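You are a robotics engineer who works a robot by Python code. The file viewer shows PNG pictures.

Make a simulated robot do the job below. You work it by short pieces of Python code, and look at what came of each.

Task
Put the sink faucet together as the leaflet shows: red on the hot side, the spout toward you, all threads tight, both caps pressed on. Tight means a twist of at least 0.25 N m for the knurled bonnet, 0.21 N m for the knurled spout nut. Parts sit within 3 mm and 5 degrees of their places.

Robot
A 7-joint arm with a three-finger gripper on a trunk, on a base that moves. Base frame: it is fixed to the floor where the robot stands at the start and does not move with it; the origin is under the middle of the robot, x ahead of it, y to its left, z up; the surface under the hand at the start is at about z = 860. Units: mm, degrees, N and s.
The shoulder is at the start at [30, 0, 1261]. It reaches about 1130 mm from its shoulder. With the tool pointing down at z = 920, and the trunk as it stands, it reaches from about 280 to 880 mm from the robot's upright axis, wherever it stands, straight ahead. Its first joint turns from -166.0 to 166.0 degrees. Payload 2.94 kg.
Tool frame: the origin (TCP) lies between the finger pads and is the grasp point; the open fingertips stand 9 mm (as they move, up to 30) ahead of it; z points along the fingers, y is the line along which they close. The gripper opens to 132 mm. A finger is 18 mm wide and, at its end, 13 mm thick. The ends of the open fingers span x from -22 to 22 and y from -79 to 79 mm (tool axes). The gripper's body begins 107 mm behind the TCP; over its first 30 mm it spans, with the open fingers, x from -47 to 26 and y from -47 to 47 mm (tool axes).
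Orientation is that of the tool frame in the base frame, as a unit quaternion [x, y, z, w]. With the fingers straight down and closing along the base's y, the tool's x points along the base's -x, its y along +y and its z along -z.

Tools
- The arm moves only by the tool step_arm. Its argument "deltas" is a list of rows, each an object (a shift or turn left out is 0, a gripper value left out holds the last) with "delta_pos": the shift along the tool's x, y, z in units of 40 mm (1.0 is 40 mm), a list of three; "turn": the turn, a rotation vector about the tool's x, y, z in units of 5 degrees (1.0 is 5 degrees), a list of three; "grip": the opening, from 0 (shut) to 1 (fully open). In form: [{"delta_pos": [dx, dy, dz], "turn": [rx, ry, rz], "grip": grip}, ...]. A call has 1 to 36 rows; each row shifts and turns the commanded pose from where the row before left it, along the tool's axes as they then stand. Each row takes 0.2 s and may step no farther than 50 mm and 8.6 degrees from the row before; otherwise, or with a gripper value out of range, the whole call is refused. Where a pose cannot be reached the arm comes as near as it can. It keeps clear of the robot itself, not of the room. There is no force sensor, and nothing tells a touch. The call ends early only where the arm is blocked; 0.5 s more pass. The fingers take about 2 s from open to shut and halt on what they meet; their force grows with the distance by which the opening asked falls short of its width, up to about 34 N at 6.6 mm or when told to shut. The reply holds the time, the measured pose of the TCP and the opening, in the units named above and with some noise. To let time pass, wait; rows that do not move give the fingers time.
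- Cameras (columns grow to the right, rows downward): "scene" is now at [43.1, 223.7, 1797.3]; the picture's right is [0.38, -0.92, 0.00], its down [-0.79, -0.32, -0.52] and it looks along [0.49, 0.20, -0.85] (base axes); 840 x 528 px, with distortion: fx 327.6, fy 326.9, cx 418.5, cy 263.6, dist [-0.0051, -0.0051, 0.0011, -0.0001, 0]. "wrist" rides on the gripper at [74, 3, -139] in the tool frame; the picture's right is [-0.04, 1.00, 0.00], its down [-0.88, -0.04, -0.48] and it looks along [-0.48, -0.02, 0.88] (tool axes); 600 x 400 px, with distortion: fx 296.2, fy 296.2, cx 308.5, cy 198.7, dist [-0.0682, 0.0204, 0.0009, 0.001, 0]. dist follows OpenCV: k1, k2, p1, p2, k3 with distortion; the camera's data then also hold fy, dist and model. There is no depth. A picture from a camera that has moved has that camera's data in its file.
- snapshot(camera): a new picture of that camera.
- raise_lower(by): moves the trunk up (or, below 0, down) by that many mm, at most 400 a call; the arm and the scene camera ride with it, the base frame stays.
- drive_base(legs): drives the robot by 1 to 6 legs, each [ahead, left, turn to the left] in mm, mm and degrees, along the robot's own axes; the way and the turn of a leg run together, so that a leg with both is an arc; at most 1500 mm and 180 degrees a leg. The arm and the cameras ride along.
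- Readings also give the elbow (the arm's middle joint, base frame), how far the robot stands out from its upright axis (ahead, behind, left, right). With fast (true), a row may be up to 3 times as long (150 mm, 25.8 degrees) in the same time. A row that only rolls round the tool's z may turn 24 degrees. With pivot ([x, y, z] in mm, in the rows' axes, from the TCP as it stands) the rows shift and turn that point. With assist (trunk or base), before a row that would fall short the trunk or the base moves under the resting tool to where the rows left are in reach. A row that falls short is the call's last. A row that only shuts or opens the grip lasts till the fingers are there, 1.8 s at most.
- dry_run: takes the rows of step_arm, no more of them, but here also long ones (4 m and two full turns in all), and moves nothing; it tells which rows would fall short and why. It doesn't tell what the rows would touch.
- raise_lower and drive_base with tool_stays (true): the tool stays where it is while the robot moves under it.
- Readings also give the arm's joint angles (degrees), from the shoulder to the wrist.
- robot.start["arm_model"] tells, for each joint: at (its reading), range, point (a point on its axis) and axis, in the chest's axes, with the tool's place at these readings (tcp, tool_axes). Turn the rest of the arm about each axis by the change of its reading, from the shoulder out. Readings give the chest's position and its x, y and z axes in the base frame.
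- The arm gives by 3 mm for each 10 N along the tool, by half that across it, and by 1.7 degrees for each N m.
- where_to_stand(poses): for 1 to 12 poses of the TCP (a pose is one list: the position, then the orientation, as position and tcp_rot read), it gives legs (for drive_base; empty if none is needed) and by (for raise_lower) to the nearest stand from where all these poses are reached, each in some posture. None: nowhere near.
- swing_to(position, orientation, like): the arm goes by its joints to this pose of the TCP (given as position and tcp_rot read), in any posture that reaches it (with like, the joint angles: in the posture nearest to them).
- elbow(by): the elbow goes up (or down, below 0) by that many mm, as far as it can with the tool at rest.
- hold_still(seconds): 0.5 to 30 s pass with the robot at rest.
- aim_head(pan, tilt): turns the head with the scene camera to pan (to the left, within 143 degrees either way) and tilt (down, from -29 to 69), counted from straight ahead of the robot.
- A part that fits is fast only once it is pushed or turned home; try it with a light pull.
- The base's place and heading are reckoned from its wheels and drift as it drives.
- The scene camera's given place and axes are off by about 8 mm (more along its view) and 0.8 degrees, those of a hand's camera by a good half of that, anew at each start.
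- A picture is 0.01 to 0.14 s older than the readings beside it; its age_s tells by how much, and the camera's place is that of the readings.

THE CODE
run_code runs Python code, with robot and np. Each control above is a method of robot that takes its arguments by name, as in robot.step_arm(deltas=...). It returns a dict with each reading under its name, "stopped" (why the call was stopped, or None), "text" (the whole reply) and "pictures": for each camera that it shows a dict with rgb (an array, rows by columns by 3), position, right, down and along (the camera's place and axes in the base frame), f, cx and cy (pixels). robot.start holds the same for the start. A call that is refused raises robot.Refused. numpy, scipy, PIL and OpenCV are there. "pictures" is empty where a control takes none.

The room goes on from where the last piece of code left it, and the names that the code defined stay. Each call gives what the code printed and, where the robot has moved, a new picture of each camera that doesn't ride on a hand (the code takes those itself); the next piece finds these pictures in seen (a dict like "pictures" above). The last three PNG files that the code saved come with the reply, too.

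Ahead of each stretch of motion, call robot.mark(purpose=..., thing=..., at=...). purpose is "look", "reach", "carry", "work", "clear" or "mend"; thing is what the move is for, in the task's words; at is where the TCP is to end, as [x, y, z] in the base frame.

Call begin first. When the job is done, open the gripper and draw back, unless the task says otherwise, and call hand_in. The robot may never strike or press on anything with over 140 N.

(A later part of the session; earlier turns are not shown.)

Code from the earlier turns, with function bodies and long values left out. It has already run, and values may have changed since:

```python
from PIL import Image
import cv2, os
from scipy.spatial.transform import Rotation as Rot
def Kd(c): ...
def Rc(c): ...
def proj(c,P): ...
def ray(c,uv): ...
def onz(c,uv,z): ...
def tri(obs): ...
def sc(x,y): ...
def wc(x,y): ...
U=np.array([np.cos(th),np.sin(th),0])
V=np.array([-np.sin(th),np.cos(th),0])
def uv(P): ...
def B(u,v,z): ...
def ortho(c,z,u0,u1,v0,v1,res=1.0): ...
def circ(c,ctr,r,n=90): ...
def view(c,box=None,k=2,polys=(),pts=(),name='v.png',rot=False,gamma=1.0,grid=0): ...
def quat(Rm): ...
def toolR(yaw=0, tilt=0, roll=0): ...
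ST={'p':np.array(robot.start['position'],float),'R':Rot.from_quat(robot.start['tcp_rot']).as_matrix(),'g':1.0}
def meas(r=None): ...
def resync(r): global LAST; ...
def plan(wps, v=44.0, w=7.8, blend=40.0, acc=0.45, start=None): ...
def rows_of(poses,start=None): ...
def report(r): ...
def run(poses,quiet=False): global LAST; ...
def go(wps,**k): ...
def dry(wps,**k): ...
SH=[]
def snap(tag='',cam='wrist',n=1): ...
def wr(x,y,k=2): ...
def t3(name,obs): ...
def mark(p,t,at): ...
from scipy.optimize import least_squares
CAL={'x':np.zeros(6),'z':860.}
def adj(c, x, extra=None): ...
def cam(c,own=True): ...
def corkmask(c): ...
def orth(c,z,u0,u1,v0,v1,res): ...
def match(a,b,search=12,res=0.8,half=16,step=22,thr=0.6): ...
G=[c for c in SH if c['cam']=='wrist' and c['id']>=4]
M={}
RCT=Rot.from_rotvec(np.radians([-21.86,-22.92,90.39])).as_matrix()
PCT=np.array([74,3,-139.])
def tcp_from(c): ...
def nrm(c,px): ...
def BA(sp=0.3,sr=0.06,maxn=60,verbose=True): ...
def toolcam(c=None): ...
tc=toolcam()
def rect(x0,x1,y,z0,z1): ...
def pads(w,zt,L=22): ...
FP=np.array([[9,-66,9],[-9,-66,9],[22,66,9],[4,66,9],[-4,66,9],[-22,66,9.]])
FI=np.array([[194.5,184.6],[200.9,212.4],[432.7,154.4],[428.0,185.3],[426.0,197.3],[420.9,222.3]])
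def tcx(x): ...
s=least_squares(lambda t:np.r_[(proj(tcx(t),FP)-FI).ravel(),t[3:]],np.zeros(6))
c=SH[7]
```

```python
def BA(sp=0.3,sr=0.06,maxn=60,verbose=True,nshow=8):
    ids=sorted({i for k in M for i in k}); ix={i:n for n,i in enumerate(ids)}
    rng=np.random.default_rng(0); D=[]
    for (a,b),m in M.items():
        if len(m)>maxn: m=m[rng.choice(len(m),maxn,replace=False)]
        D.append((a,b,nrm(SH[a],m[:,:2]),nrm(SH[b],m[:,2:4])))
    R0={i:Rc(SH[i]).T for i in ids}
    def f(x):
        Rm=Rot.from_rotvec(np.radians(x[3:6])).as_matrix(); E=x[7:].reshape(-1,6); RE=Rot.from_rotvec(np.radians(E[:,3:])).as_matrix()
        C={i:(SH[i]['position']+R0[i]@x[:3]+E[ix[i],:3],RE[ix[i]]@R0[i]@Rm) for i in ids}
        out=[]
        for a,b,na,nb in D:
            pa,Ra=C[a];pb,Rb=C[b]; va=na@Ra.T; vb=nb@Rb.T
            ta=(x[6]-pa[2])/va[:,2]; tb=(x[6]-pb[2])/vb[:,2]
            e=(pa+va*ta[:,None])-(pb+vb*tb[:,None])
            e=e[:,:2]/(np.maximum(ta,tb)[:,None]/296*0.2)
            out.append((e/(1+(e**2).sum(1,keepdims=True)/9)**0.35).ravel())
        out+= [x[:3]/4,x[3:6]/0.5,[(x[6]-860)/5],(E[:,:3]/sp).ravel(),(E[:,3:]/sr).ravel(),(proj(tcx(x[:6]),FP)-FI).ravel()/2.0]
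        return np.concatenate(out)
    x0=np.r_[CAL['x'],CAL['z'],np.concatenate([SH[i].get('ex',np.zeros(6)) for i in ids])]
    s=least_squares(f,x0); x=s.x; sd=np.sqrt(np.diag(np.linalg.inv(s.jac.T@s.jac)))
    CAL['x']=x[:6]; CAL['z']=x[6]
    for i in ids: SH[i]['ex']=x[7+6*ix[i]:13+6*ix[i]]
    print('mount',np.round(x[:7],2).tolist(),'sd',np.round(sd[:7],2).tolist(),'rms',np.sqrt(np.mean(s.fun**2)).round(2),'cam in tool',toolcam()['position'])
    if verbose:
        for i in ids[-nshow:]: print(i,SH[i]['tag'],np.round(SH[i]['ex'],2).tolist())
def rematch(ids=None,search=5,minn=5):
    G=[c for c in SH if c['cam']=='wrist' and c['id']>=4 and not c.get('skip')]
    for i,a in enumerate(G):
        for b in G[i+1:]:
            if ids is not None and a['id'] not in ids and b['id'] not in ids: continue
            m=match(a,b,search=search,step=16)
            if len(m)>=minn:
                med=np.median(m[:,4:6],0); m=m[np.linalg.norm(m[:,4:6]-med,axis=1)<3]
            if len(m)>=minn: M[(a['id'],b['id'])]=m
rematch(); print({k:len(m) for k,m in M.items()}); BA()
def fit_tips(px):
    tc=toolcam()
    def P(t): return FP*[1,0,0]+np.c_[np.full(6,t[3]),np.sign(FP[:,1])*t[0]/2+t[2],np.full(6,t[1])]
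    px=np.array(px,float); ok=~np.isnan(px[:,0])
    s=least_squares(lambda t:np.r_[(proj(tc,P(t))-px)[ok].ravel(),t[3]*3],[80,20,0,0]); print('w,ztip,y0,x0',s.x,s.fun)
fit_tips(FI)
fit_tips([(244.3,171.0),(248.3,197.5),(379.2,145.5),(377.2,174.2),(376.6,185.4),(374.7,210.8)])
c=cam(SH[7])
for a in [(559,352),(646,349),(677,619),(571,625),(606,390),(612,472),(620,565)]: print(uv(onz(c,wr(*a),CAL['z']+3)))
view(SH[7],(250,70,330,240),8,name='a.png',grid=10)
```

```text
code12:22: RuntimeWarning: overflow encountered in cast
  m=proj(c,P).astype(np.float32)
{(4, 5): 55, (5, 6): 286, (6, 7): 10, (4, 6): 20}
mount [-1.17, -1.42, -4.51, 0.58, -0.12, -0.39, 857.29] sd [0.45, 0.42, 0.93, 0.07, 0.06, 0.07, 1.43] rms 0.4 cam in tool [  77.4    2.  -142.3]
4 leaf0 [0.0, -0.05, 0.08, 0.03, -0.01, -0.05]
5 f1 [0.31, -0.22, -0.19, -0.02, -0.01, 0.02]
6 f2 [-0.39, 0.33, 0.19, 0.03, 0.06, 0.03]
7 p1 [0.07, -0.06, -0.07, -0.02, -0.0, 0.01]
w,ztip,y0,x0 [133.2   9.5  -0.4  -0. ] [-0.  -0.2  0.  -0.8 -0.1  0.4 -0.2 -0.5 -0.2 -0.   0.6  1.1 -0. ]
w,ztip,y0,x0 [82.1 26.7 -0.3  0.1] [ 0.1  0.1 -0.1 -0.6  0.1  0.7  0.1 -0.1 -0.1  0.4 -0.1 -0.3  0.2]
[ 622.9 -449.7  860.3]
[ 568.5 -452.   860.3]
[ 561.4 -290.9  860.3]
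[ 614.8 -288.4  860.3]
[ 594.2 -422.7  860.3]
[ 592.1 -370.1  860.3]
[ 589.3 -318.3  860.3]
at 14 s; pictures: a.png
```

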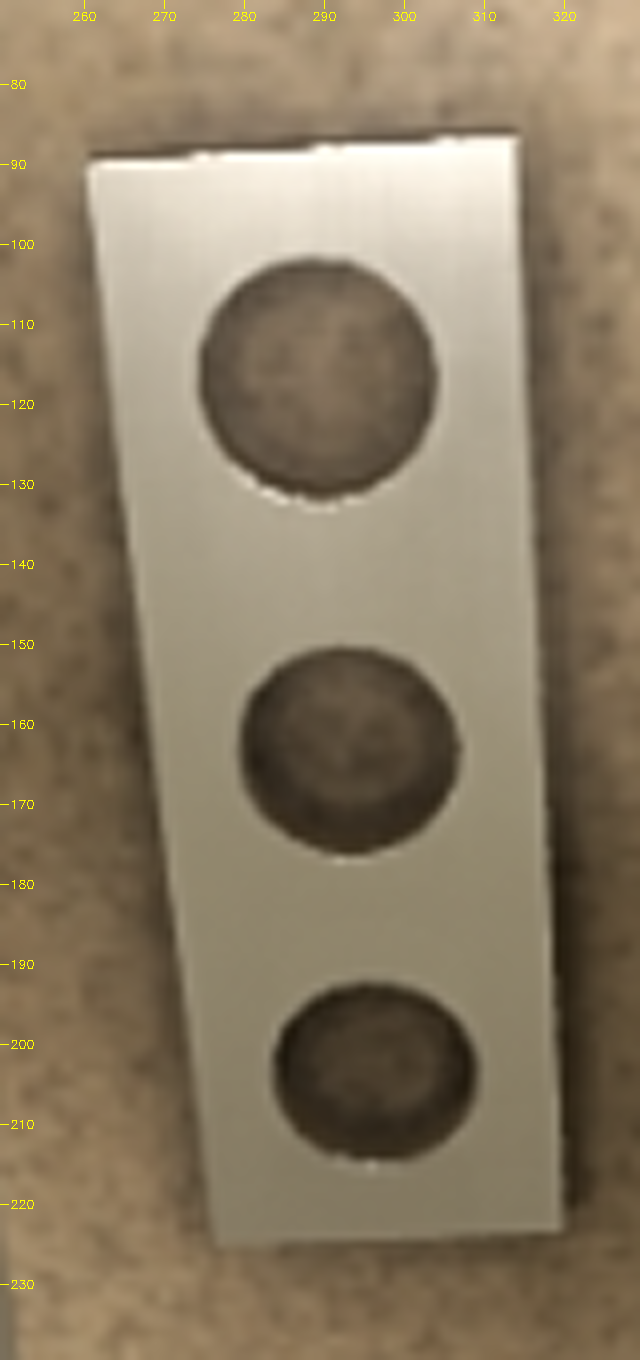

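```python
import warnings; warnings.filterwarnings('ignore')
def upd_pct():
    global PCT,RCT
    seen_=set();A=[np.array([74,3,-139.])];Q=[]
    for c in SH:
        if c['cam']!='wrist' or tuple(c['position']) in seen_: continue
        seen_.add(tuple(c['position'])); Q.append(c['Rt'].T@Rc(c).T)
    RCT=Rot.from_matrix(Q).mean().as_matrix(); seen_=set()
    for c in SH:
        if c['cam']!='wrist' or tuple(c['position']) in seen_: continue
        seen_.add(tuple(c['position'])); R=Rc(c).T@RCT.T; A.append(R.T@(c['position']-c['tcp']))
    PCT=np.mean(A,0); print('PCT',np.round(PCT,2).tolist(),np.std(A,0))
def here(c):
    cc=cam(c); t=toolcam(); R=Rc(cc).T@Rc(t); return cc['position']-R@t['position'],R
OFF={'p':np.zeros(3),'R':np.eye(3)}
def setoff(c,show=True):
    p,R=here(c); OFF['p']=p-c['cmd'][0]; OFF['R']=R@c['cmd'][1].T
    rv=Rot.from_matrix(OFF['R']).as_rotvec(degrees=True)
    if show: print('true tcp',np.round(uv(p),2).tolist(),'off',np.round(uv(OFF['p']),2).tolist(),'rot(u,v,z)',np.round(uv(rv),2).tolist(),'reading off',uv(c['tcp']-c['cmd'][0]))
def T(u,v,z): return B(u,v,z)-OFF['p']
def ztip(w): return 30-62+np.sqrt(62**2-(w/2-19.5)**2)
def G_(w): return w/132.
upd_pct(); BA()
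for i in (4,5,6,7): setoff(SH[i])
r=go([(T(592,-370.4,925),toolR(-87.3),G_(72))])
c=snap('p2',n=6); view(c,k=2,name='a.png',rot=True); rematch([c['id']]); BA(); setoff(c)
```

```text
PCT [73.77, 4.42, -139.16] [0.5 0.8 0.9]
mount [-2.17, -1.48, -4.58, 0.61, -0.18, -0.32, 857.96] sd [0.45, 0.42, 0.93, 0.07, 0.06, 0.07, 1.43] rms 0.39 cam in tool [  77.3    2.4 -142.5]
4 leaf0 [-0.09, -0.13, 0.13, 0.01, -0.0, -0.06]
5 f1 [0.26, -0.17, -0.2, 0.01, -0.01, 0.01]
6 f2 [-0.22, 0.39, 0.13, 0.05, 0.04, 0.03]
7 p1 [0.05, -0.09, -0.05, -0.03, 0.0, 0.01]
true tcp [842.08, 279.9, 1185.44] off [-0.16, 0.37, 1.14] rot(u,v,z) [-0.0, 0.04, -0.18] reading off [0. 0. 0.]
true tcp [715.65, 217.66, 1094.87] off [0.65, 2.66, -0.13] rot(u,v,z) [0.16, -0.16, -0.3] reading off [-0.1  2.   0.7]
true tcp [680.41, 76.73, 1097.29] off [0.41, 1.73, -0.71] rot(u,v,z) [-0.05, 0.14, -0.1] reading off [ 0.4  1.6 -1.3]
true tcp [611.38, -327.62, 1029.5] off [-0.62, 2.38, -0.5] rot(u,v,z) [-0.08, 0.21, -0.05] reading off [-0.7  2.5  1.1]
t 15.2 uvz [ 593.4 -369.2  924.6] err(uvz) [ 0.8  3.6 -0.9] rot err [0.01, 0.26, 0.06] w 72.1 J [59.5, 34.6, 29.5, 79.6, -0.1, 36.1, 28.0] stopped None
mount [-2.31, -1.67, -5.31, 0.58, -0.23, -0.32, 859.21] sd [0.44, 0.42, 0.87, 0.06, 0.05, 0.06, 1.17] rms 0.45 cam in tool [  77.9    2.3 -143. ]
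4 leaf0 [-0.09, -0.16, 0.15, -0.01, -0.01, -0.04]
5 f1 [0.3, -0.19, -0.24, 0.01, -0.0, -0.0]
6 f2 [-0.23, 0.33, 0.2, 0.04, 0.03, 0.01]
7 p1 [-0.1, -0.17, 0.41, -0.1, 0.01, -0.04]
8 p2 [0.12, 0.19, -0.52, 0.08, 0.0, 0.07]
true tcp [592.02, -369.61, 925.58] off [-0.6, 3.16, 0.08] rot(u,v,z) [-0.05, 0.11, 0.04] reading off [ 0.8  3.6 -0.9]
at 15 s; pictures: scene, a.png
```

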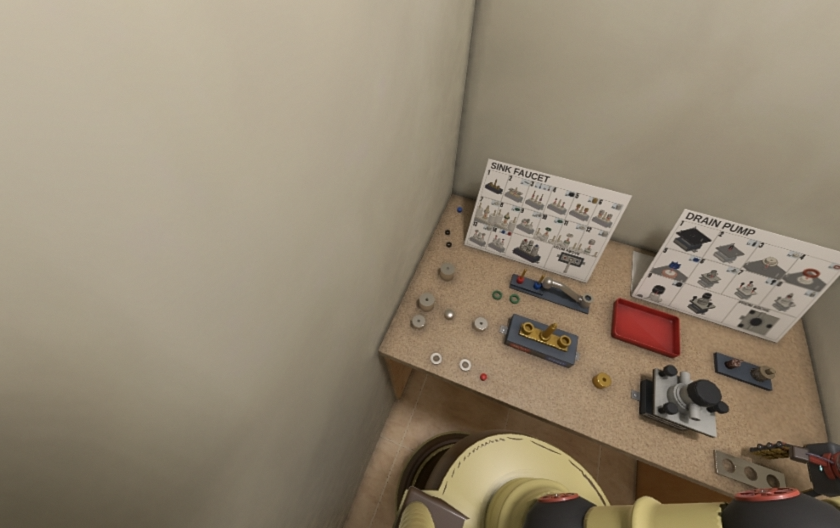

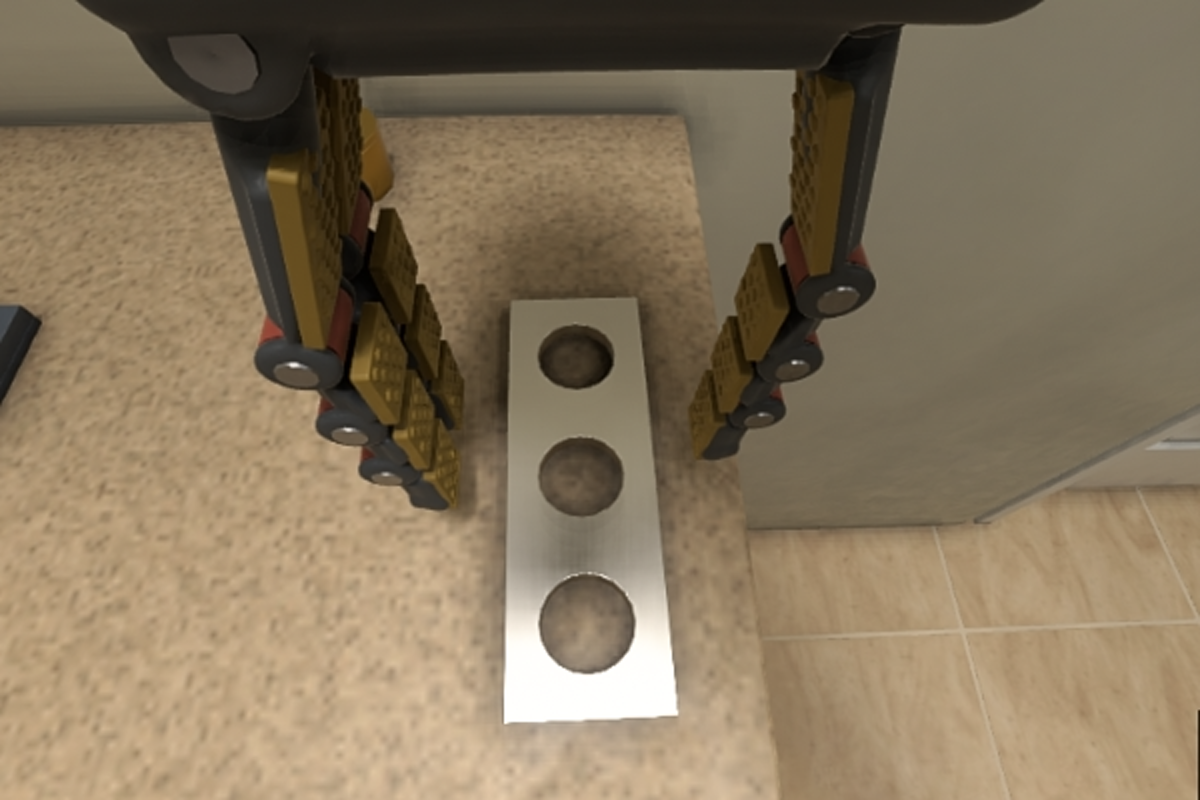

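```python
from scipy.ndimage import map_coordinates, gaussian_filter1d
def edges(c,pts,nrm_,rng=2.5,pol=0,minmag=3):
    ts=np.arange(-rng-1.5,rng+1.51,0.25)
    P=pts[:,None,:]+ts[None,:,None]*nrm_[:,None,:]
    im=c['rgb'].astype(np.float32)
    if '_sp' not in c:
        from scipy.ndimage import spline_filter
        c['_sp']=[spline_filter(im[...,k],3) for k in range(3)]
    pr=np.stack([map_coordinates(c['_sp'][k],[P[...,1],P[...,0]],order=3,prefilter=False,mode='nearest') for k in range(3)],-1)
    g=gaussian_filter1d(pr,2,axis=1,order=1)*4
    if pol==0: m=np.linalg.norm(g,axis=-1)/1.73
    elif np.ndim(pol)==0: m=pol*g.mean(-1)
    else: m=g@np.array(pol,float)
    m2=m.copy(); m2[:,np.abs(ts)>rng]=-1e9
    j=m2.argmax(1); i=np.arange(len(j)); a,b,d=m[i,j-1],m[i,j],m[i,j+1]
    ok=(b>=a)&(b>=d)&(b>minmag)&(pts[:,0]>2)&(pts[:,0]<im.shape[1]-3)&(pts[:,1]>2)&(pts[:,1]<im.shape[0]-3)
    off=ts[j]+0.25*0.5*(a-d)/np.minimum(a-2*b+d,-1e-6)
    return pts+off[:,None]*nrm_,ok
def cpts(P,r,ang,ax=None):
    e1,e2=(U,V) if ax is None else ax
    return P+r*(np.cos(ang)[:,None]*e1+np.sin(ang)[:,None]*e2)
def fitc(cs,P,r,fixz=False,fixr=False,arcs=None,pol=0,rngs=(3,2,1.5),ax=None,show=None,name='',k=10):
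    # cs: calibrated cameras; arcs: per camera list of (a0,a1) degrees from +U toward +V
    P=np.array(P,float)
    for rg in rngs:
        obs=[]
        for n,c in enumerate(cs):
            ar=(arcs[n] if arcs and arcs[n] else [(0,360)])
            ang=np.radians(np.concatenate([np.arange(a,b,5.) for a,b in ar]))
            p=proj(c,cpts(P,r,ang,ax)); t=proj(c,cpts(P,r,ang+0.01,ax))-p; t/=np.linalg.norm(t,axis=1)[:,None]
            nn=np.c_[t[:,1],-t[:,0]]; nn*=np.sign(((p-proj(c,P))*nn).sum(1))[:,None]
            e,ok=edges(c,p,nn,rg,pol); obs.append((c,ang[ok],e[ok],nn[ok]))
        z0,r0=P[2],r
        def f(x):
            return np.concatenate([((proj(c,cpts(x[:3],x[3],a,ax))-e)*nn).sum(1) for c,a,e,nn in obs]+[[(x[2]-z0)*(100 if fixz else 0.001),(x[3]-r0)*(100 if fixr else 0.001)]])
        s=least_squares(f,np.r_[P,r],loss='soft_l1',f_scale=0.25); P=s.x[:3]; r=s.x[3]
    print(name,'uvz',np.round(uv(P),2).tolist(),'dia',round(2*r,2),'n',len(s.fun),'mad',np.median(np.abs(s.fun)).round(2))
    if show is not None:
        for c,a,e,nn in obs:
            ctr=proj(c,P); p=proj(c,cpts(P,r,np.linspace(0,6.3,80),ax)); h=np.abs(p-ctr).max()+8
            o=view(c,(ctr[0]-h,ctr[1]-h,ctr[0]+h,ctr[1]+h),max(2,int(190/h)),[p],name=None,gamma=.8); show.append(o[::-1,::-1])
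    return P,r
def sheet(ims,name='a.png',cols=4):
    h=max(i.shape[0] for i in ims); w=max(i.shape[1] for i in ims); n=len(ims); cols=min(cols,n); rows=(n+cols-1)//cols
    o=np.zeros((rows*h,cols*w,3),np.uint8)
    for k,i in enumerate(ims): o[k//cols*h:k//cols*h+i.shape[0],k%cols*w:k%cols*w+i.shape[1]]=i
    Image.fromarray(o).save(name)
c7,c8,c5,c6=cam(SH[7]),cam(SH[8]),cam(SH[5]),cam(SH[6])
sh=[];H=[]
for a,b in [((606,390),(576,356)),((612,472),(580,476)),((620,565),(587,623))]:
    P,_=tri([(c7,wr(*a)),(c8,wr(*b))]); H.append(fitc([c7,c8],P,15,show=sh,name='hole')[0])
for a,b in [((559,352),(511,300)),((646,349),(637,298)),((677,619),(677,715)),((571,625),(504,722))]: t3('corner',[(c7,wr(*a)),(c8,wr(*b))])
sheet(sh,'a.png'); sh=[]
hot=t3('hot',[(c5,wr(823,828,3)),(c6,wr(290,737))]); cold=t3('cold',[(c5,wr(1092,739,3)),(c6,wr(451,573))]); pt=t3('post',[(c5,wr(984,713,3)),(c6,wr(320,632))])
for nm,P in(('hot',hot),('cold',cold)):
    fitc([c5,c6],P,14.5,show=sh,name=nm+' outer',rngs=(2,1.5,1)); fitc([c5,c6],P,10.5,show=sh,name=nm+' inner',rngs=(2,1.5,1))
fitc([c5,c6],pt,4,show=sh,name='post top',rngs=(1.5,1,1))
sheet(sh,'b.png')
```

```text
hole uvz [592.31, -418.16, 868.08] dia 30.31 n 146 mad 0.09
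hole uvz [589.95, -367.88, 867.25] dia 30.63 n 146 mad 0.1
hole uvz [587.55, -317.07, 867.0] dia 31.03 n 146 mad 0.09
corner [ 620.1 -445.6  867.7] [array([-0.1,  0.1]), array([ 0.1, -0.1])]
corner [ 566.6 -448.3  866.7] [array([-0.1,  0. ]), array([ 0.1, -0. ])]
corner [ 559.8 -289.9  865.7] [array([-0.3, -0. ]), array([0.4, 0. ])]
corner [ 612.7 -287.6  865.2] [array([-0., -0.]), array([0., 0.])]
hot [715.1 232.9 933.4] [array([-0.1, -0.5]), array([0.3, 0.5])]
cold [717.1 131.  931.7] [array([-0.1, -0.2]), array([0.2, 0.2])]
post [ 716.9  181.6 1000.2] [array([0. , 0.1]), array([-0.1, -0.1])]
hot outer uvz [715.71, 232.68, 932.89] dia 29.08 n 145 mad 0.08
hot inner uvz [715.74, 232.74, 932.65] dia 20.77 n 146 mad 0.07
cold outer uvz [718.18, 130.52, 932.28] dia 29.16 n 143 mad 0.08
cold inner uvz [717.93, 130.71, 932.76] dia 20.59 n 145 mad 0.06
post top uvz [717.1, 181.63, 1001.28] dia 7.8 n 146 mad 0.11
at 15 s; pictures: a.png, b.png
```

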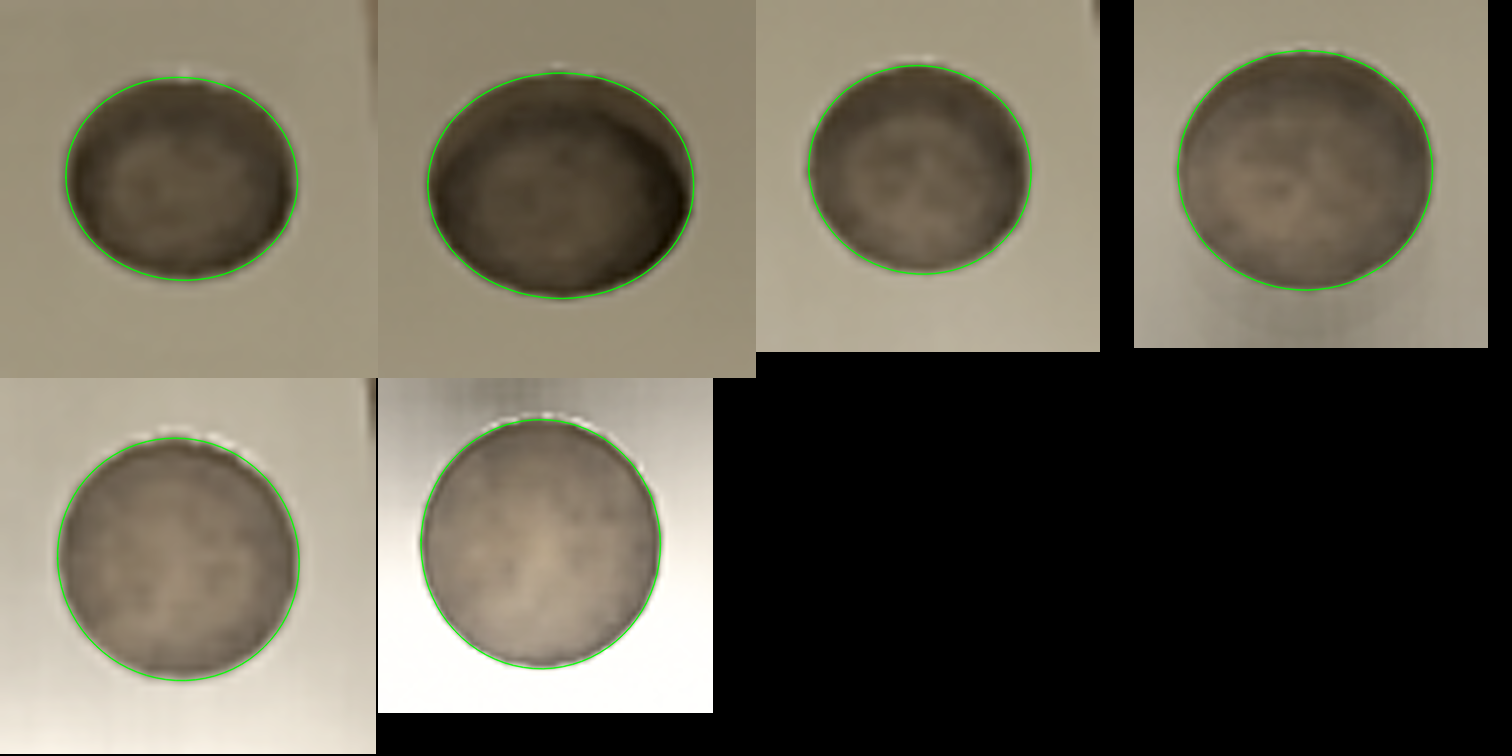

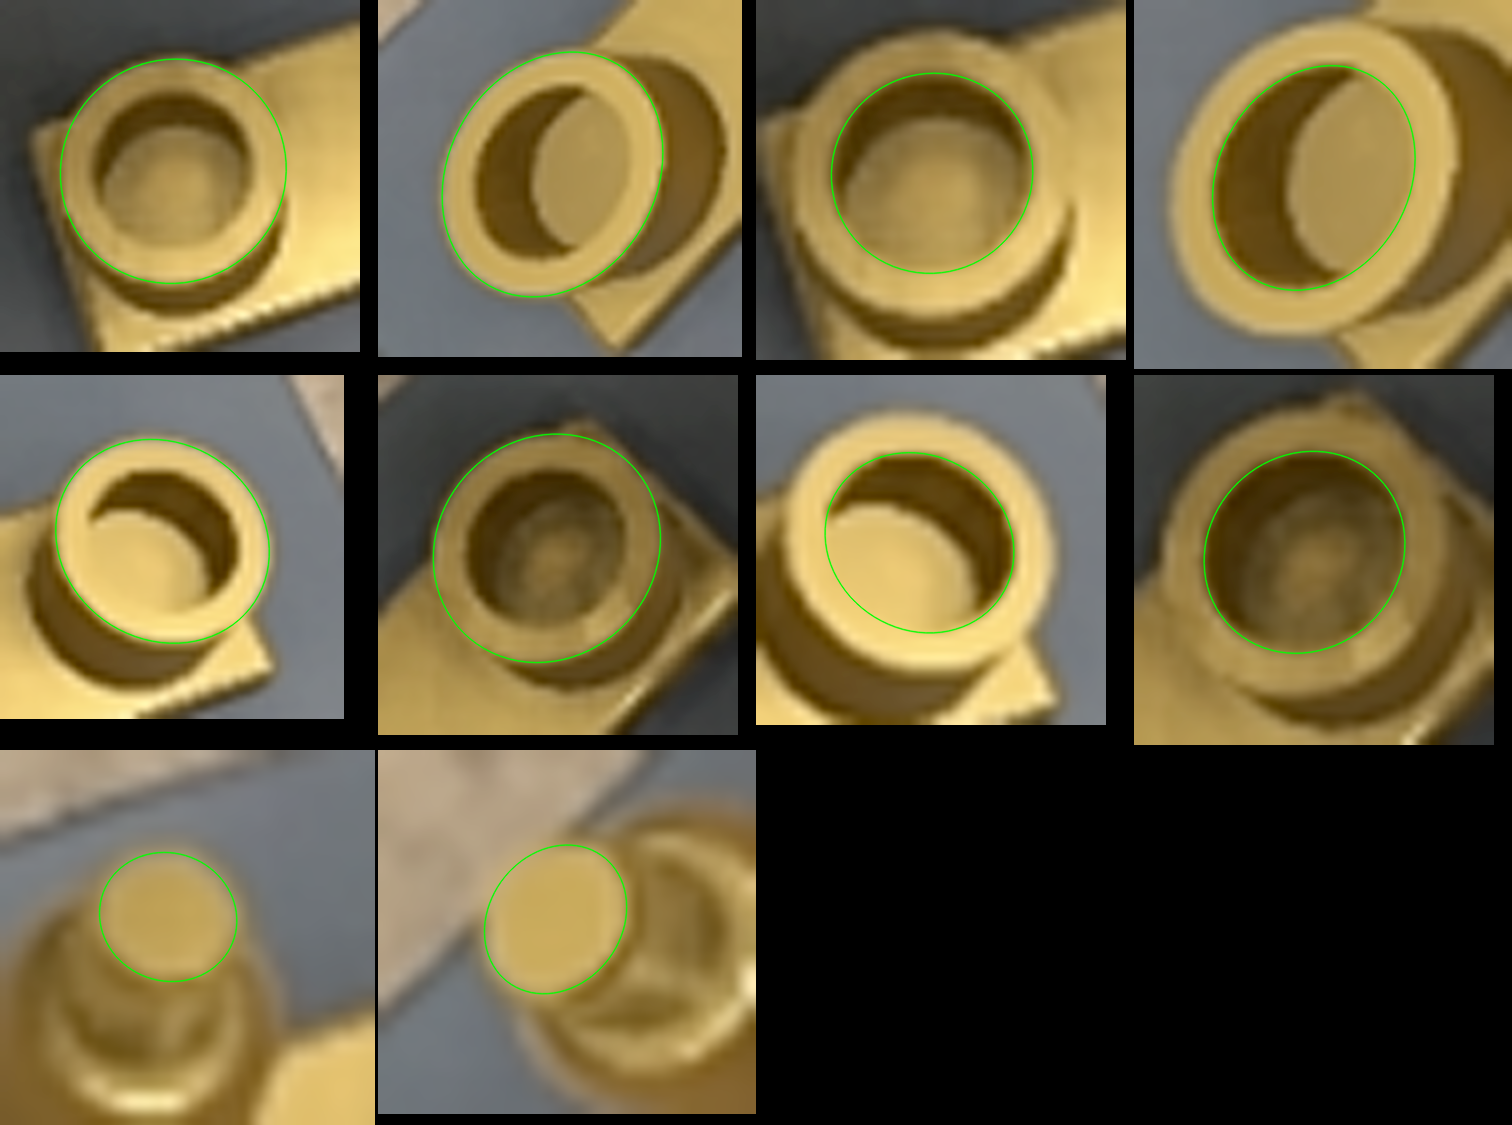

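```python
def grip(w,extra=0):
    return run([(ST['p'],ST['R'],G_(w))]*(1+extra))
r=go([(T(590,-368.2,889.6),toolR(-87.3),G_(66))],v=25)
r=grip(44)
c=snap('p3',n=6); view(c,k=2,name='a.png',rot=True); rematch([c['id']]); BA(nshow=2); setoff(c)
```

```text
t 16.4 uvz [ 590.2 -367.   890.4] err(uvz) [-0.4  4.4  0.9] rot err [-0.31, -0.1, -0.09] w 66.3 J [59.6, 37.2, 30.8, 78.6, -0.4, 32.9, 28.1] stopped None
t 17.6 uvz [ 590.5 -367.4  890.5] err(uvz) [-0.1  3.9  1. ] rot err [-0.31, -0.1, -0.09] w 53.5 J [59.6, 37.3, 30.7, 78.5, -0.4, 33.1, 28.2] stopped None
mount [-2.19, -1.55, -5.04, 0.64, -0.25, -0.31, 859.17] sd [0.43, 0.41, 0.84, 0.06, 0.05, 0.06, 1.07] rms 0.52 cam in tool [  77.6    2.4 -142.9]
8 p2 [-0.4, 0.55, -0.68, 0.1, -0.01, 0.08]
9 p3 [0.73, -0.5, 0.3, -0.08, 0.02, -0.01]
true tcp [589.71, -367.25, 891.14] off [-0.89, 4.11, 1.62] rot(u,v,z) [-0.31, 0.11, 0.08] reading off [-0.1  3.9  1. ]
at 18 s; pictures: scene, a.png
```

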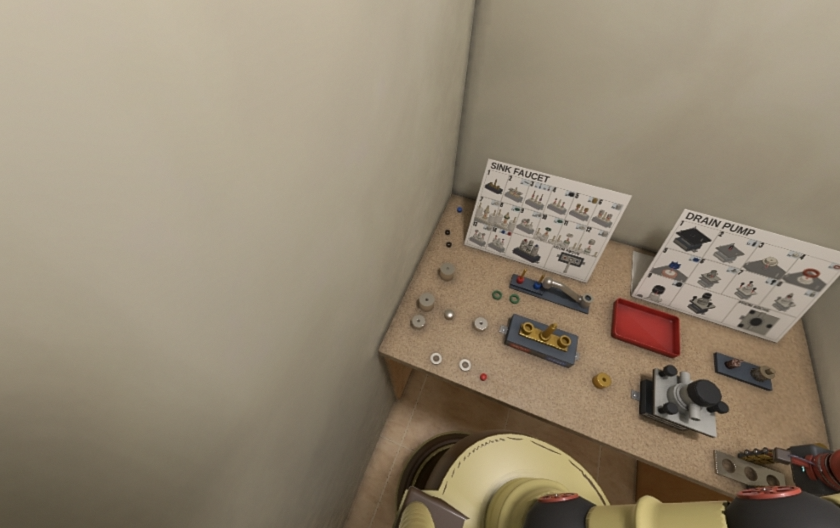

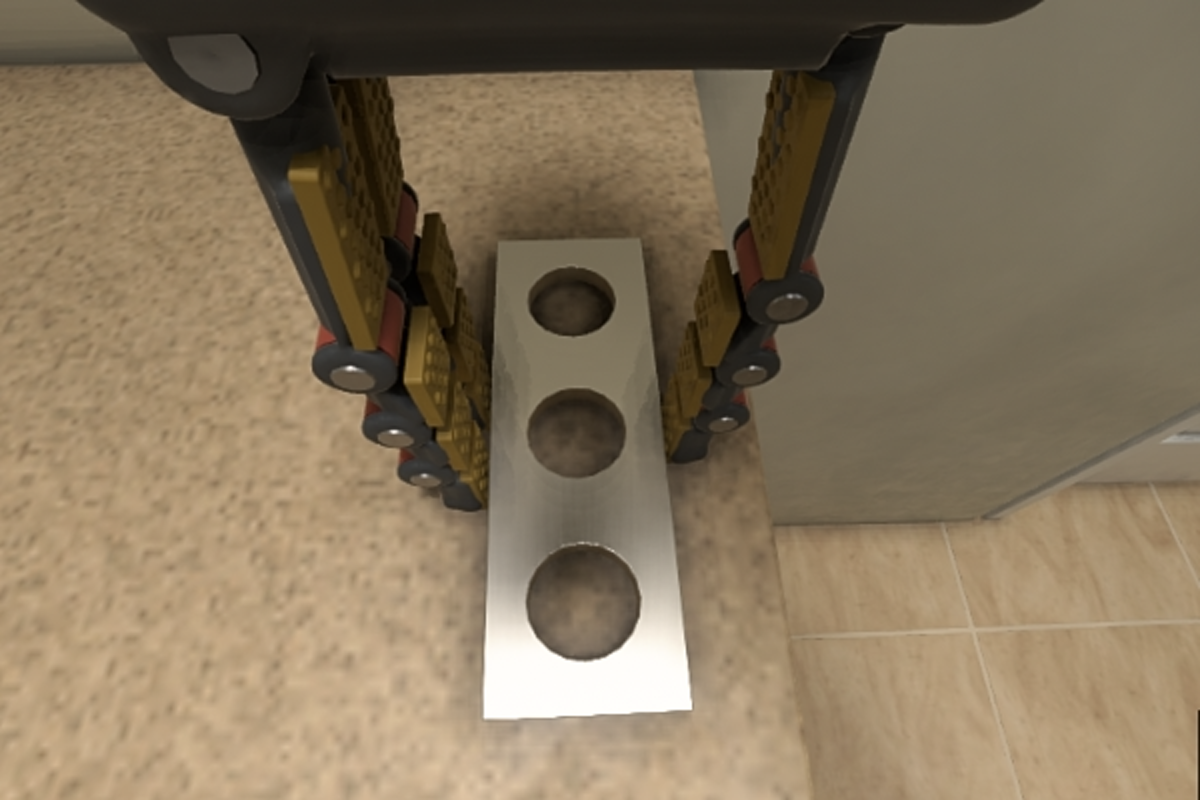

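```python
POST=np.array([717.0,181.65]); HOT=np.array([715.7,232.7]); COLD=np.array([718.05,130.6])
mark('carry','deck plate',B(717,181.6,945))
OFF['p']=B(0.3,2.5,0)
r=go([(T(590,-368,1000),None,None),(T(595,-270,1085),None,None),(T(640,0,1085),toolR(-88.7),None),(T(717,170,1075),None,None),(T(*POST,1045),None,None)],blend=60)
c=snap('p4',n=6); view(c,k=2,name='a.png',rot=True); rematch([c['id']]); upd_pct(); BA(nshow=6); setoff(c)
```

```text
t 22.3 uvz [ 717.2  180.8 1043.3] err(uvz) [ 0.5  1.7 -1.7] rot err [-0.21, -0.15, -0.13] w 53.5 J [-1.0, 2.7, 34.9, 109.2, -0.3, 33.1, 90.2] stopped None
PCT [73.89, 4.08, -139.39] [0.6 0.9 0.9]
mount [-1.63, -2.19, -5.32, 0.51, -0.2, -0.32, 859.2] sd [0.27, 0.38, 0.66, 0.04, 0.04, 0.04, 0.81] rms 0.51 cam in tool [  78.4    2.6 -143. ]
5 f1 [0.38, -0.24, -0.15, 0.02, -0.01, 0.02]
6 f2 [-0.6, 0.35, 0.19, 0.06, 0.01, 0.02]
7 p1 [-0.48, 0.04, 0.39, -0.03, 0.05, -0.05]
8 p2 [-0.36, 0.56, -0.65, 0.12, -0.0, 0.06]
9 p3 [0.88, -0.57, 0.33, -0.06, 0.04, -0.03]
10 p4 [0.33, 0.03, -0.54, -0.01, -0.03, 0.01]
true tcp [717.73, 180.61, 1042.99] off [1.03, 1.46, -2.01] rot(u,v,z) [-0.25, 0.03, -0.14] reading off [ 0.5  1.7 -1.7]
at 22 s; pictures: scene, a.png
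```

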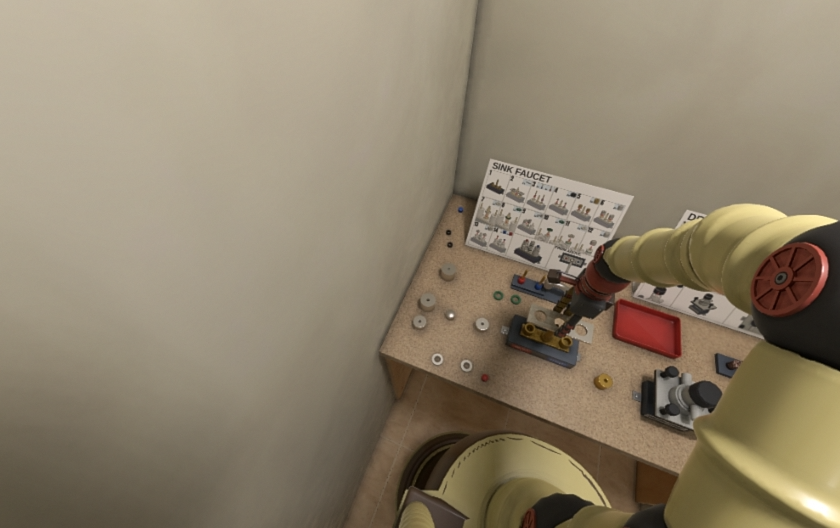

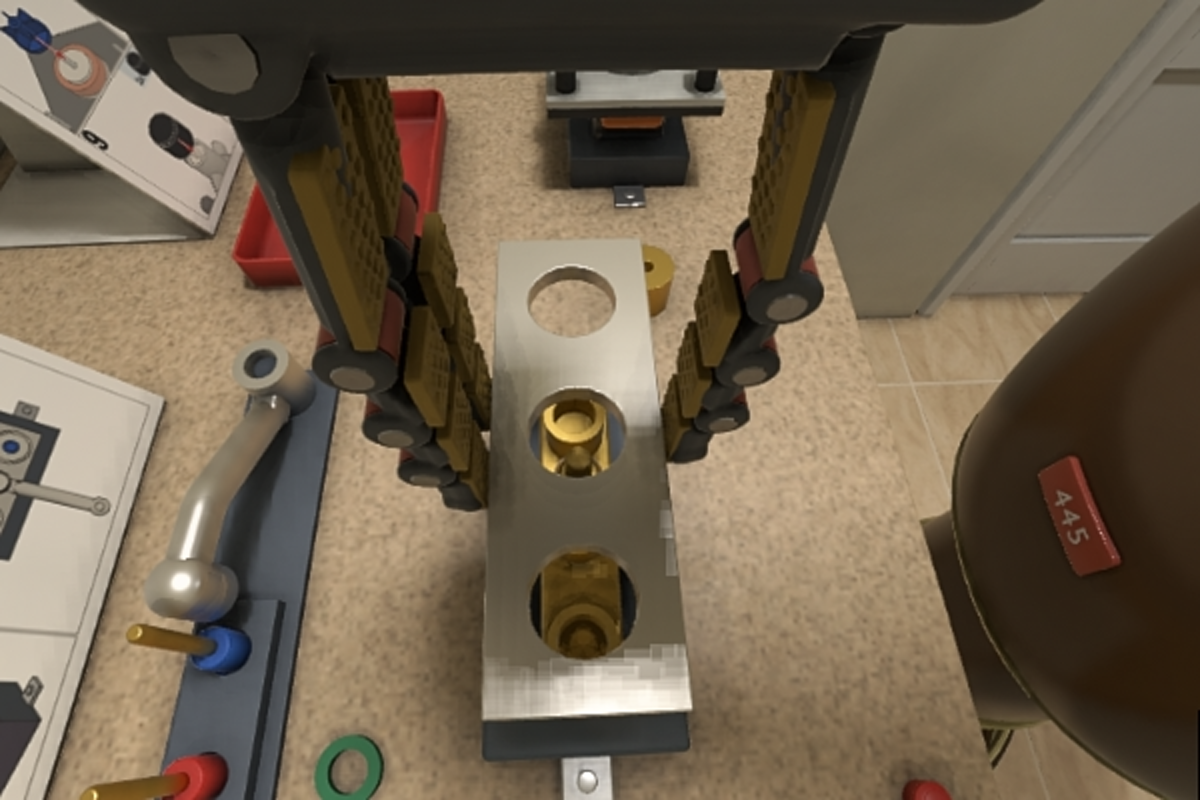

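```python
BA(sp=1.0,sr=0.1,nshow=0)
for c in SH[4:]:
    if c['cam']=='wrist' and 'ex' in c:
        p,R=here(c); p2,R2=tcp_from(c)
        print(c['tag'],'vs tcp reading',uv(c['tcp']-p),np.round(Rot.from_matrix(c['Rt']@R.T).as_rotvec(degrees=True),2).tolist(),'vs cam reading',uv(p2-p),np.round(Rot.from_matrix(R2@R.T).as_rotvec(degrees=True),2).tolist(),'cam pos',uv(c['position']-c['tcp']-R@PCT))
for i in range(3):
    cc=robot.snapshot(camera='wrist'); print(cc['pictures']['wrist']['position'],cc['text'])
print(SH[-1]['position'])
```

```text
mount [-1.69, -2.16, -4.26, 0.45, -0.2, -0.24, 857.91] sd [0.47, 0.47, 0.96, 0.06, 0.07, 0.08, 1.25] rms 0.46 cam in tool [  77.9    2.6 -142.1]
4 leaf0 [-0.4, -0.8, 0.3, -0.01, -0.07, -0.03]
5 f1 [0.37, -0.41, -0.07, 0.01, 0.01, 0.03]
6 f2 [-0.84, 0.57, 0.07, 0.05, 0.01, 0.02]
7 p1 [-0.63, 0.16, 0.62, -0.03, 0.02, -0.06]
8 p2 [-0.28, 0.56, -0.67, 0.1, -0.01, 0.04]
9 p3 [1.03, -0.67, 0.33, -0.05, 0.05, -0.04]
10 p4 [0.75, 0.59, -0.5, 0.05, -0.01, 0.02]
leaf0 vs tcp reading [ 0.5 -0.3 -1.2] [0.04, 0.02, 0.16] vs cam reading [ 0.7  0.6 -0.4] [0.01, 0.07, 0.03] cam pos [0.2 0.8 0.9]
f1 vs tcp reading [-0.9 -0.7  1. ] [0.03, -0.06, 0.03] vs cam reading [-0.1  0.5  0.1] [-0.01, -0.01, -0.03] cam pos [ 0.8  1.3 -0.9]
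f2 vs tcp reading [ 0.  -0.7 -0.3] [-0.11, 0.06, -0.02] vs cam reading [ 0.3 -1.1 -0. ] [-0.05, -0.01, -0.02] cam pos [ 0.4 -0.2  0.2]
p1 vs tcp reading [ 0.2 -0.4  1.2] [0.02, 0.05, -0.03] vs cam reading [ 0.6 -0.4 -0.6] [0.03, -0.02, 0.06] cam pos [ 0.3 -0.1 -1.8]
p2 vs tcp reading [ 1.2 -0.1 -0.6] [0.06, 0.19, 0.06] vs cam reading [-0.3 -0.8  0.8] [-0.1, 0.01, -0.04] cam pos [-1.3 -0.5  1.2]
p3 vs tcp reading [ 0.4  0.1 -0.3] [-0.04, -0.07, -0.13] vs cam reading [-0.3  1.1 -0.3] [0.05, -0.05, 0.04] cam pos [-0.9  1.   0. ]
p4 vs tcp reading [-1.2 -0.2  0.3] [-0.04, -0.06, -0.01] vs cam reading [-1.1 -0.2  0.5] [-0.05, 0.01, -0.02] cam pos [0.3 0.1 0.2]
[ 478.5  595.6 1182.6] taken
[ 478.5  595.6 1182.6] taken
[ 478.5  595.6 1182.6] taken
[ 478.5  595.6 1182.6]
at 22 s; pictures: none, as the robot has not moved
```

```python
def upd_pct():
    global PCT,RCT
    seen_=set();A=[];Q=[]
    for c in SH:
        if c['cam']!='wrist': continue
        if 'raw' not in c: c['raw']=(np.array(c['position']),Rc(c).T)
        if tuple(c['raw'][0]) in seen_: continue
        seen_.add(tuple(c['raw'][0])); Q.append(c['Rt'].T@c['raw'][1]); A.append(c['Rt'].T@(c['raw'][0]-c['tcp']))
    RCT=Rot.from_matrix(Q).mean().as_matrix(); PCT=np.mean(A+[np.array([74,3,-139.])]*2,0)
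    for c in SH:
        if c['cam']!='wrist': continue
        R=Rot.from_matrix([c['raw'][1],c['Rt']@RCT]).mean().as_matrix()
        c['position']=(c['raw'][0]+c['tcp']+c['Rt']@PCT)/2; c['right'],c['down'],c['along']=R.T
def BA(sp=0.45,sr=0.05,maxn=50,nshow=1,iters=4):
    ids=sorted({i for k in M for i in k}); ix={i:n for n,i in enumerate(ids)}
    rng=np.random.default_rng(0); IA=[];IB=[];NA=[];NB=[];WT=[]
    for (a,b),m in M.items():
        if len(m)>maxn: m=m[rng.choice(len(m),maxn,replace=False)]
        IA+=[ix[a]]*len(m); IB+=[ix[b]]*len(m); NA.append(nrm(SH[a],m[:,:2])); NB.append(nrm(SH[b],m[:,2:4]))
    IA=np.array(IA);IB=np.array(IB);NA=np.vstack(NA);NB=np.vstack(NB)
    R0=np.array([Rc(SH[i]).T for i in ids]); P0_=np.array([SH[i]['position'] for i in ids]); n=len(ids); N=len(IA)
    def res(g,EA,EB):
        Rm=Rot.from_rotvec(np.radians(g[3:6])).as_matrix(); o=[]
        for E,I,Nn in((EA,IA,NA),(EB,IB,NB)):
            Rr=Rot.from_rotvec(np.radians(E[:,3:])).as_matrix()@R0@Rm; p=(P0_+R0@g[:3]+E[:,:3])[I]
            v=np.einsum('nij,nj->ni',Rr[I],Nn); t=(g[6]-p[:,2])/v[:,2]; o.append((p+v*t[:,None],t))
        return (o[0][0]-o[1][0])[:,:2]/SC
    def pri(g): return np.r_[g[:3]/4,g[3:6]/0.5,(g[6]-860)/5,(proj(tcx(g[:6]),FP)-FI).ravel()/1.5]
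    import scipy.sparse as sps
    g=np.r_[CAL['x'],CAL['z']]; E=np.array([SH[i].get('ex',np.zeros(6)) for i in ids])
    ta=(g[6]-P0_[IA,2])/np.einsum('nj,nj->n',R0[IA,2],NA); tb=(g[6]-P0_[IB,2])/np.einsum('nj,nj->n',R0[IB,2],NB)
    SC=(np.maximum(ta,tb)/296*0.2)[:,None]
    sg=np.tile([sp]*3+[sr]*3,n)
    for it in range(iters):
        e=res(g,E,E); w=1/np.sqrt(1+(e**2).sum(1)/1.5); h=1e-4
        rows=[];cols=[];vals=[]; ri=np.arange(2*N).reshape(N,2)
        for k in range(7):
            d=np.zeros(7);d[k]=h; rows.append(ri.ravel()); cols.append(np.full(2*N,k)); vals.append(((res(g+d,E,E)-e)/h*w[:,None]).ravel())
        for k in range(6):
            d=np.zeros(6);d[k]=h
            rows.append(ri.ravel()); cols.append(np.repeat(7+6*IA+k,2)); vals.append(((res(g,E+d,E)-e)/h*w[:,None]).ravel())
            rows.append(ri.ravel()); cols.append(np.repeat(7+6*IB+k,2)); vals.append(((res(g,E,E+d)-e)/h*w[:,None]).ravel())
        J=sps.csr_matrix((np.concatenate(vals),(np.concatenate(rows),np.concatenate(cols))),shape=(2*N,7+6*n))
        Hs=(J.T@J).toarray(); b=J.T@(e*w[:,None]).ravel()
        p0=pri(g); Jp=np.array([(pri(g+np.eye(7)[k]*h)-p0)/h for k in range(7)]).T
        Hs[:7,:7]+=Jp.T@Jp; b[:7]+=Jp.T@p0
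        Hs[np.arange(7,7+6*n),np.arange(7,7+6*n)]+=1/sg**2; b[7:]+=E.ravel()/sg**2
        dx=-np.linalg.solve(Hs,b); g=g+dx[:7]; E=E+dx[7:].reshape(-1,6)
    sd=np.sqrt(np.diag(np.linalg.inv(Hs)))
    CAL['x']=g[:6]; CAL['z']=g[6]
    for i in ids: SH[i]['ex']=E[ix[i]]
    print('cam in tool',np.round(toolcam()['position'],2).tolist(),'rot',np.round(g[3:6],2).tolist(),'table',g[6].round(2),'sd',np.round(sd[:7],2).tolist(),'mad',np.median(np.abs(e)).round(2))
    for i in (ids[-nshow:] if nshow else []): print(' ',i,SH[i]['tag'],'ex',np.round(SH[i]['ex'],2).tolist(),'sd',np.round(sd[7+6*ix[i]:10+6*ix[i]],2).tolist(),'links',sum(len(m) for k,m in M.items() if i in k))
def rematch(ids,search=4,minn=5,nmax=9):
    G=[c for c in SH if c['cam']=='wrist' and c['id']>=4 and not c.get('skip')]
    for i in ids:
        b=SH[i]; ctr=lambda c:onz(c,np.array([300.,150]),860)
        cand=sorted([a for a in G if a['id']!=i],key=lambda a:np.linalg.norm(ctr(a)-ctr(b)))
        cand=cand[:4]+[a for a in cand[4:] if np.linalg.norm(ctr(a)-ctr(b))<330][::2]
        k=0
        for a in cand:
            p,q=(a,b) if a['id']<i else (b,a)
            m=match(p,q,search=search,step=16)
            if len(m)>=minn:
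                med=np.median(m[:,4:6],0); m=m[np.linalg.norm(m[:,4:6]-med,axis=1)<2]
            if len(m)>=minn: M[(p['id'],q['id'])]=m; k+=1
            if k>=nmax: break
def look(tag,name='a.png',k=2,n=6):
    c=snap(tag,n=n); upd_pct()
    if name: view(c,k=k,name=name,rot=True)
    rematch([c['id']]); BA(); setoff(c); return c
upd_pct(); BA(nshow=7); c=SH[10]; setoff(c)
def held_circ(c,xyz,r,**k):
    # circle on a held part, fitted in the picture; returns tool coordinates
    p,R=here(c); cc=cam(c)
    P,r=fitc([cc],p+R@np.array(xyz,float),r,ax=(R[:,0],R[:,1]),**k)
    t=R.T@(P-p); print('   tool',np.round(t,2).tolist()); return t,r
sh=[]; HH=[held_circ(c,(x,0,25),15.3,fixz=True,show=sh)[0] for x in (51,0,-51)]
c5,c6=cam(SH[5]),cam(SH[6])
for nm,P in(('hot',HOT),('cold',COLD)): fitc([c5,c6],B(*P,932.7),14.5,name=nm,rngs=(2,1.5,1))
fitc([c5,c6],B(*POST,1001),4,name='post top',rngs=(1.5,1,1))
sheet(sh,'b.png')
```

```text
cam in tool [77.82, 2.69, -142.38] rot [0.49, -0.2, -0.32] table 858.56 sd [0.3, 0.33, 0.63, 0.04, 0.04, 0.04, 0.79] mad 0.16
  4 leaf0 ex [-0.42, -0.49, 0.59, -0.02, -0.01, -0.06] sd [0.35, 0.36, 0.3] links 99
  5 f1 ex [0.38, 0.02, -0.55, -0.01, 0.02, 0.01] sd [0.29, 0.3, 0.23] links 492
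  6 f2 ex [-0.59, 0.25, 0.25, 0.06, -0.02, 0.03] sd [0.25, 0.28, 0.24] links 438
  7 p1 ex [-0.09, 0.09, -0.23, -0.0, 0.02, -0.01] sd [0.29, 0.28, 0.3] links 192
  8 p2 ex [-0.49, 0.18, 0.04, 0.03, -0.07, -0.01] sd [0.27, 0.28, 0.25] links 254
  9 p3 ex [0.7, -0.35, 0.46, -0.02, 0.06, 0.03] sd [0.27, 0.29, 0.24] links 222
  10 p4 ex [0.51, 0.3, -0.55, -0.01, -0.01, 0.02] sd [0.31, 0.37, 0.23] links 297
true tcp [717.97, 180.76, 1042.89] off [1.27, 1.61, -2.11] rot(u,v,z) [-0.25, 0.01, -0.12] reading off [ 0.5  1.7 -1.7]
 uvz [717.08, 232.19, 1017.66] dia 28.98 n 73 mad 0.16
   tool [51.54, 0.17, 25.0]
 uvz [717.99, 180.05, 1017.89] dia 30.73 n 71 mad 0.19
   tool [-0.6, 0.01, 25.0]
 uvz [719.07, 129.69, 1018.11] dia 31.11 n 74 mad 0.12
   tool [-50.97, 0.05, 25.0]
hot uvz [716.34, 232.94, 932.37] dia 29.06 n 145 mad 0.09
cold uvz [718.82, 130.91, 932.0] dia 29.13 n 143 mad 0.07
post top uvz [717.54, 181.99, 1001.02] dia 7.79 n 146 mad 0.1
at 22 s; pictures: b.png
```

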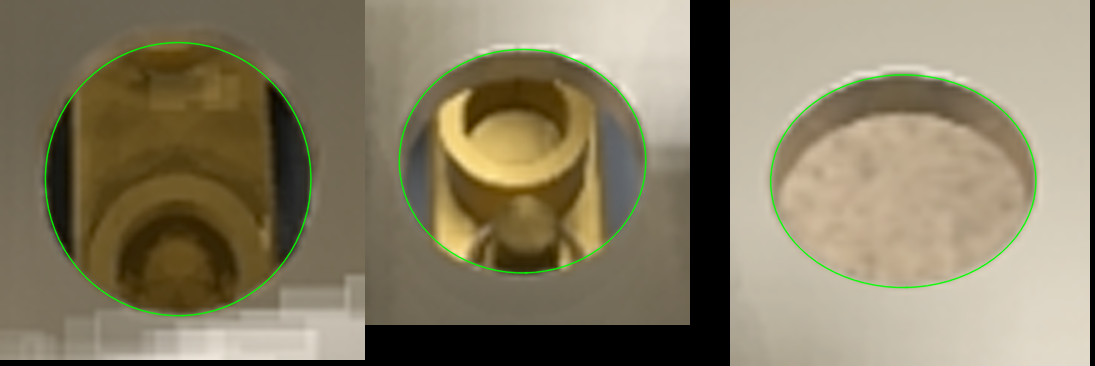

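```python
HH=[held_circ(SH[9],(x,0,25),15.3,fixz=True)[0] for x in (51,0,-51)]
POST=np.array([717.55,181.95]); HOT=np.array([716.34,232.94]); COLD=np.array([718.8,130.9])
r=go([(T(*POST,968),toolR(-88.5),None)],v=30)
c=look('p5',k=3)
```

```text
uvz [588.15, -316.97, 865.74] dia 31.17 n 74 mad 0.11
   tool [50.72, 0.09, 25.0]
 uvz [590.63, -368.02, 865.97] dia 30.81 n 74 mad 0.08
   tool [-0.39, 0.14, 25.0]
 uvz [592.95, -418.8, 866.19] dia 30.56 n 74 mad 0.09
   tool [-51.22, 0.04, 25.0]
t 23.6 uvz [716.8 183.2 969.6] err(uvz) [ 0.5  2.8 -0.5] rot err [-0.26, -0.25, -0.33] w 53.5 J [-1.4, 9.0, 39.5, 106.9, -0.4, 24.4, 90.7] stopped None
cam in tool [77.8, 2.81, -142.34] rot [0.48, -0.19, -0.33] table 858.35 sd [0.27, 0.32, 0.6, 0.03, 0.03, 0.04, 0.72] mad 0.16
  11 p5 ex [0.31, -0.28, 0.16, 0.01, 0.01, 0.03] sd [0.26, 0.29, 0.2] links 487
true tcp [716.76, 183.45, 969.94] off [0.49, 3.12, -0.18] rot(u,v,z) [-0.28, -0.05, -0.33] reading off [ 0.5  2.8 -0.5]
at 24 s; pictures: scene, a.png
```

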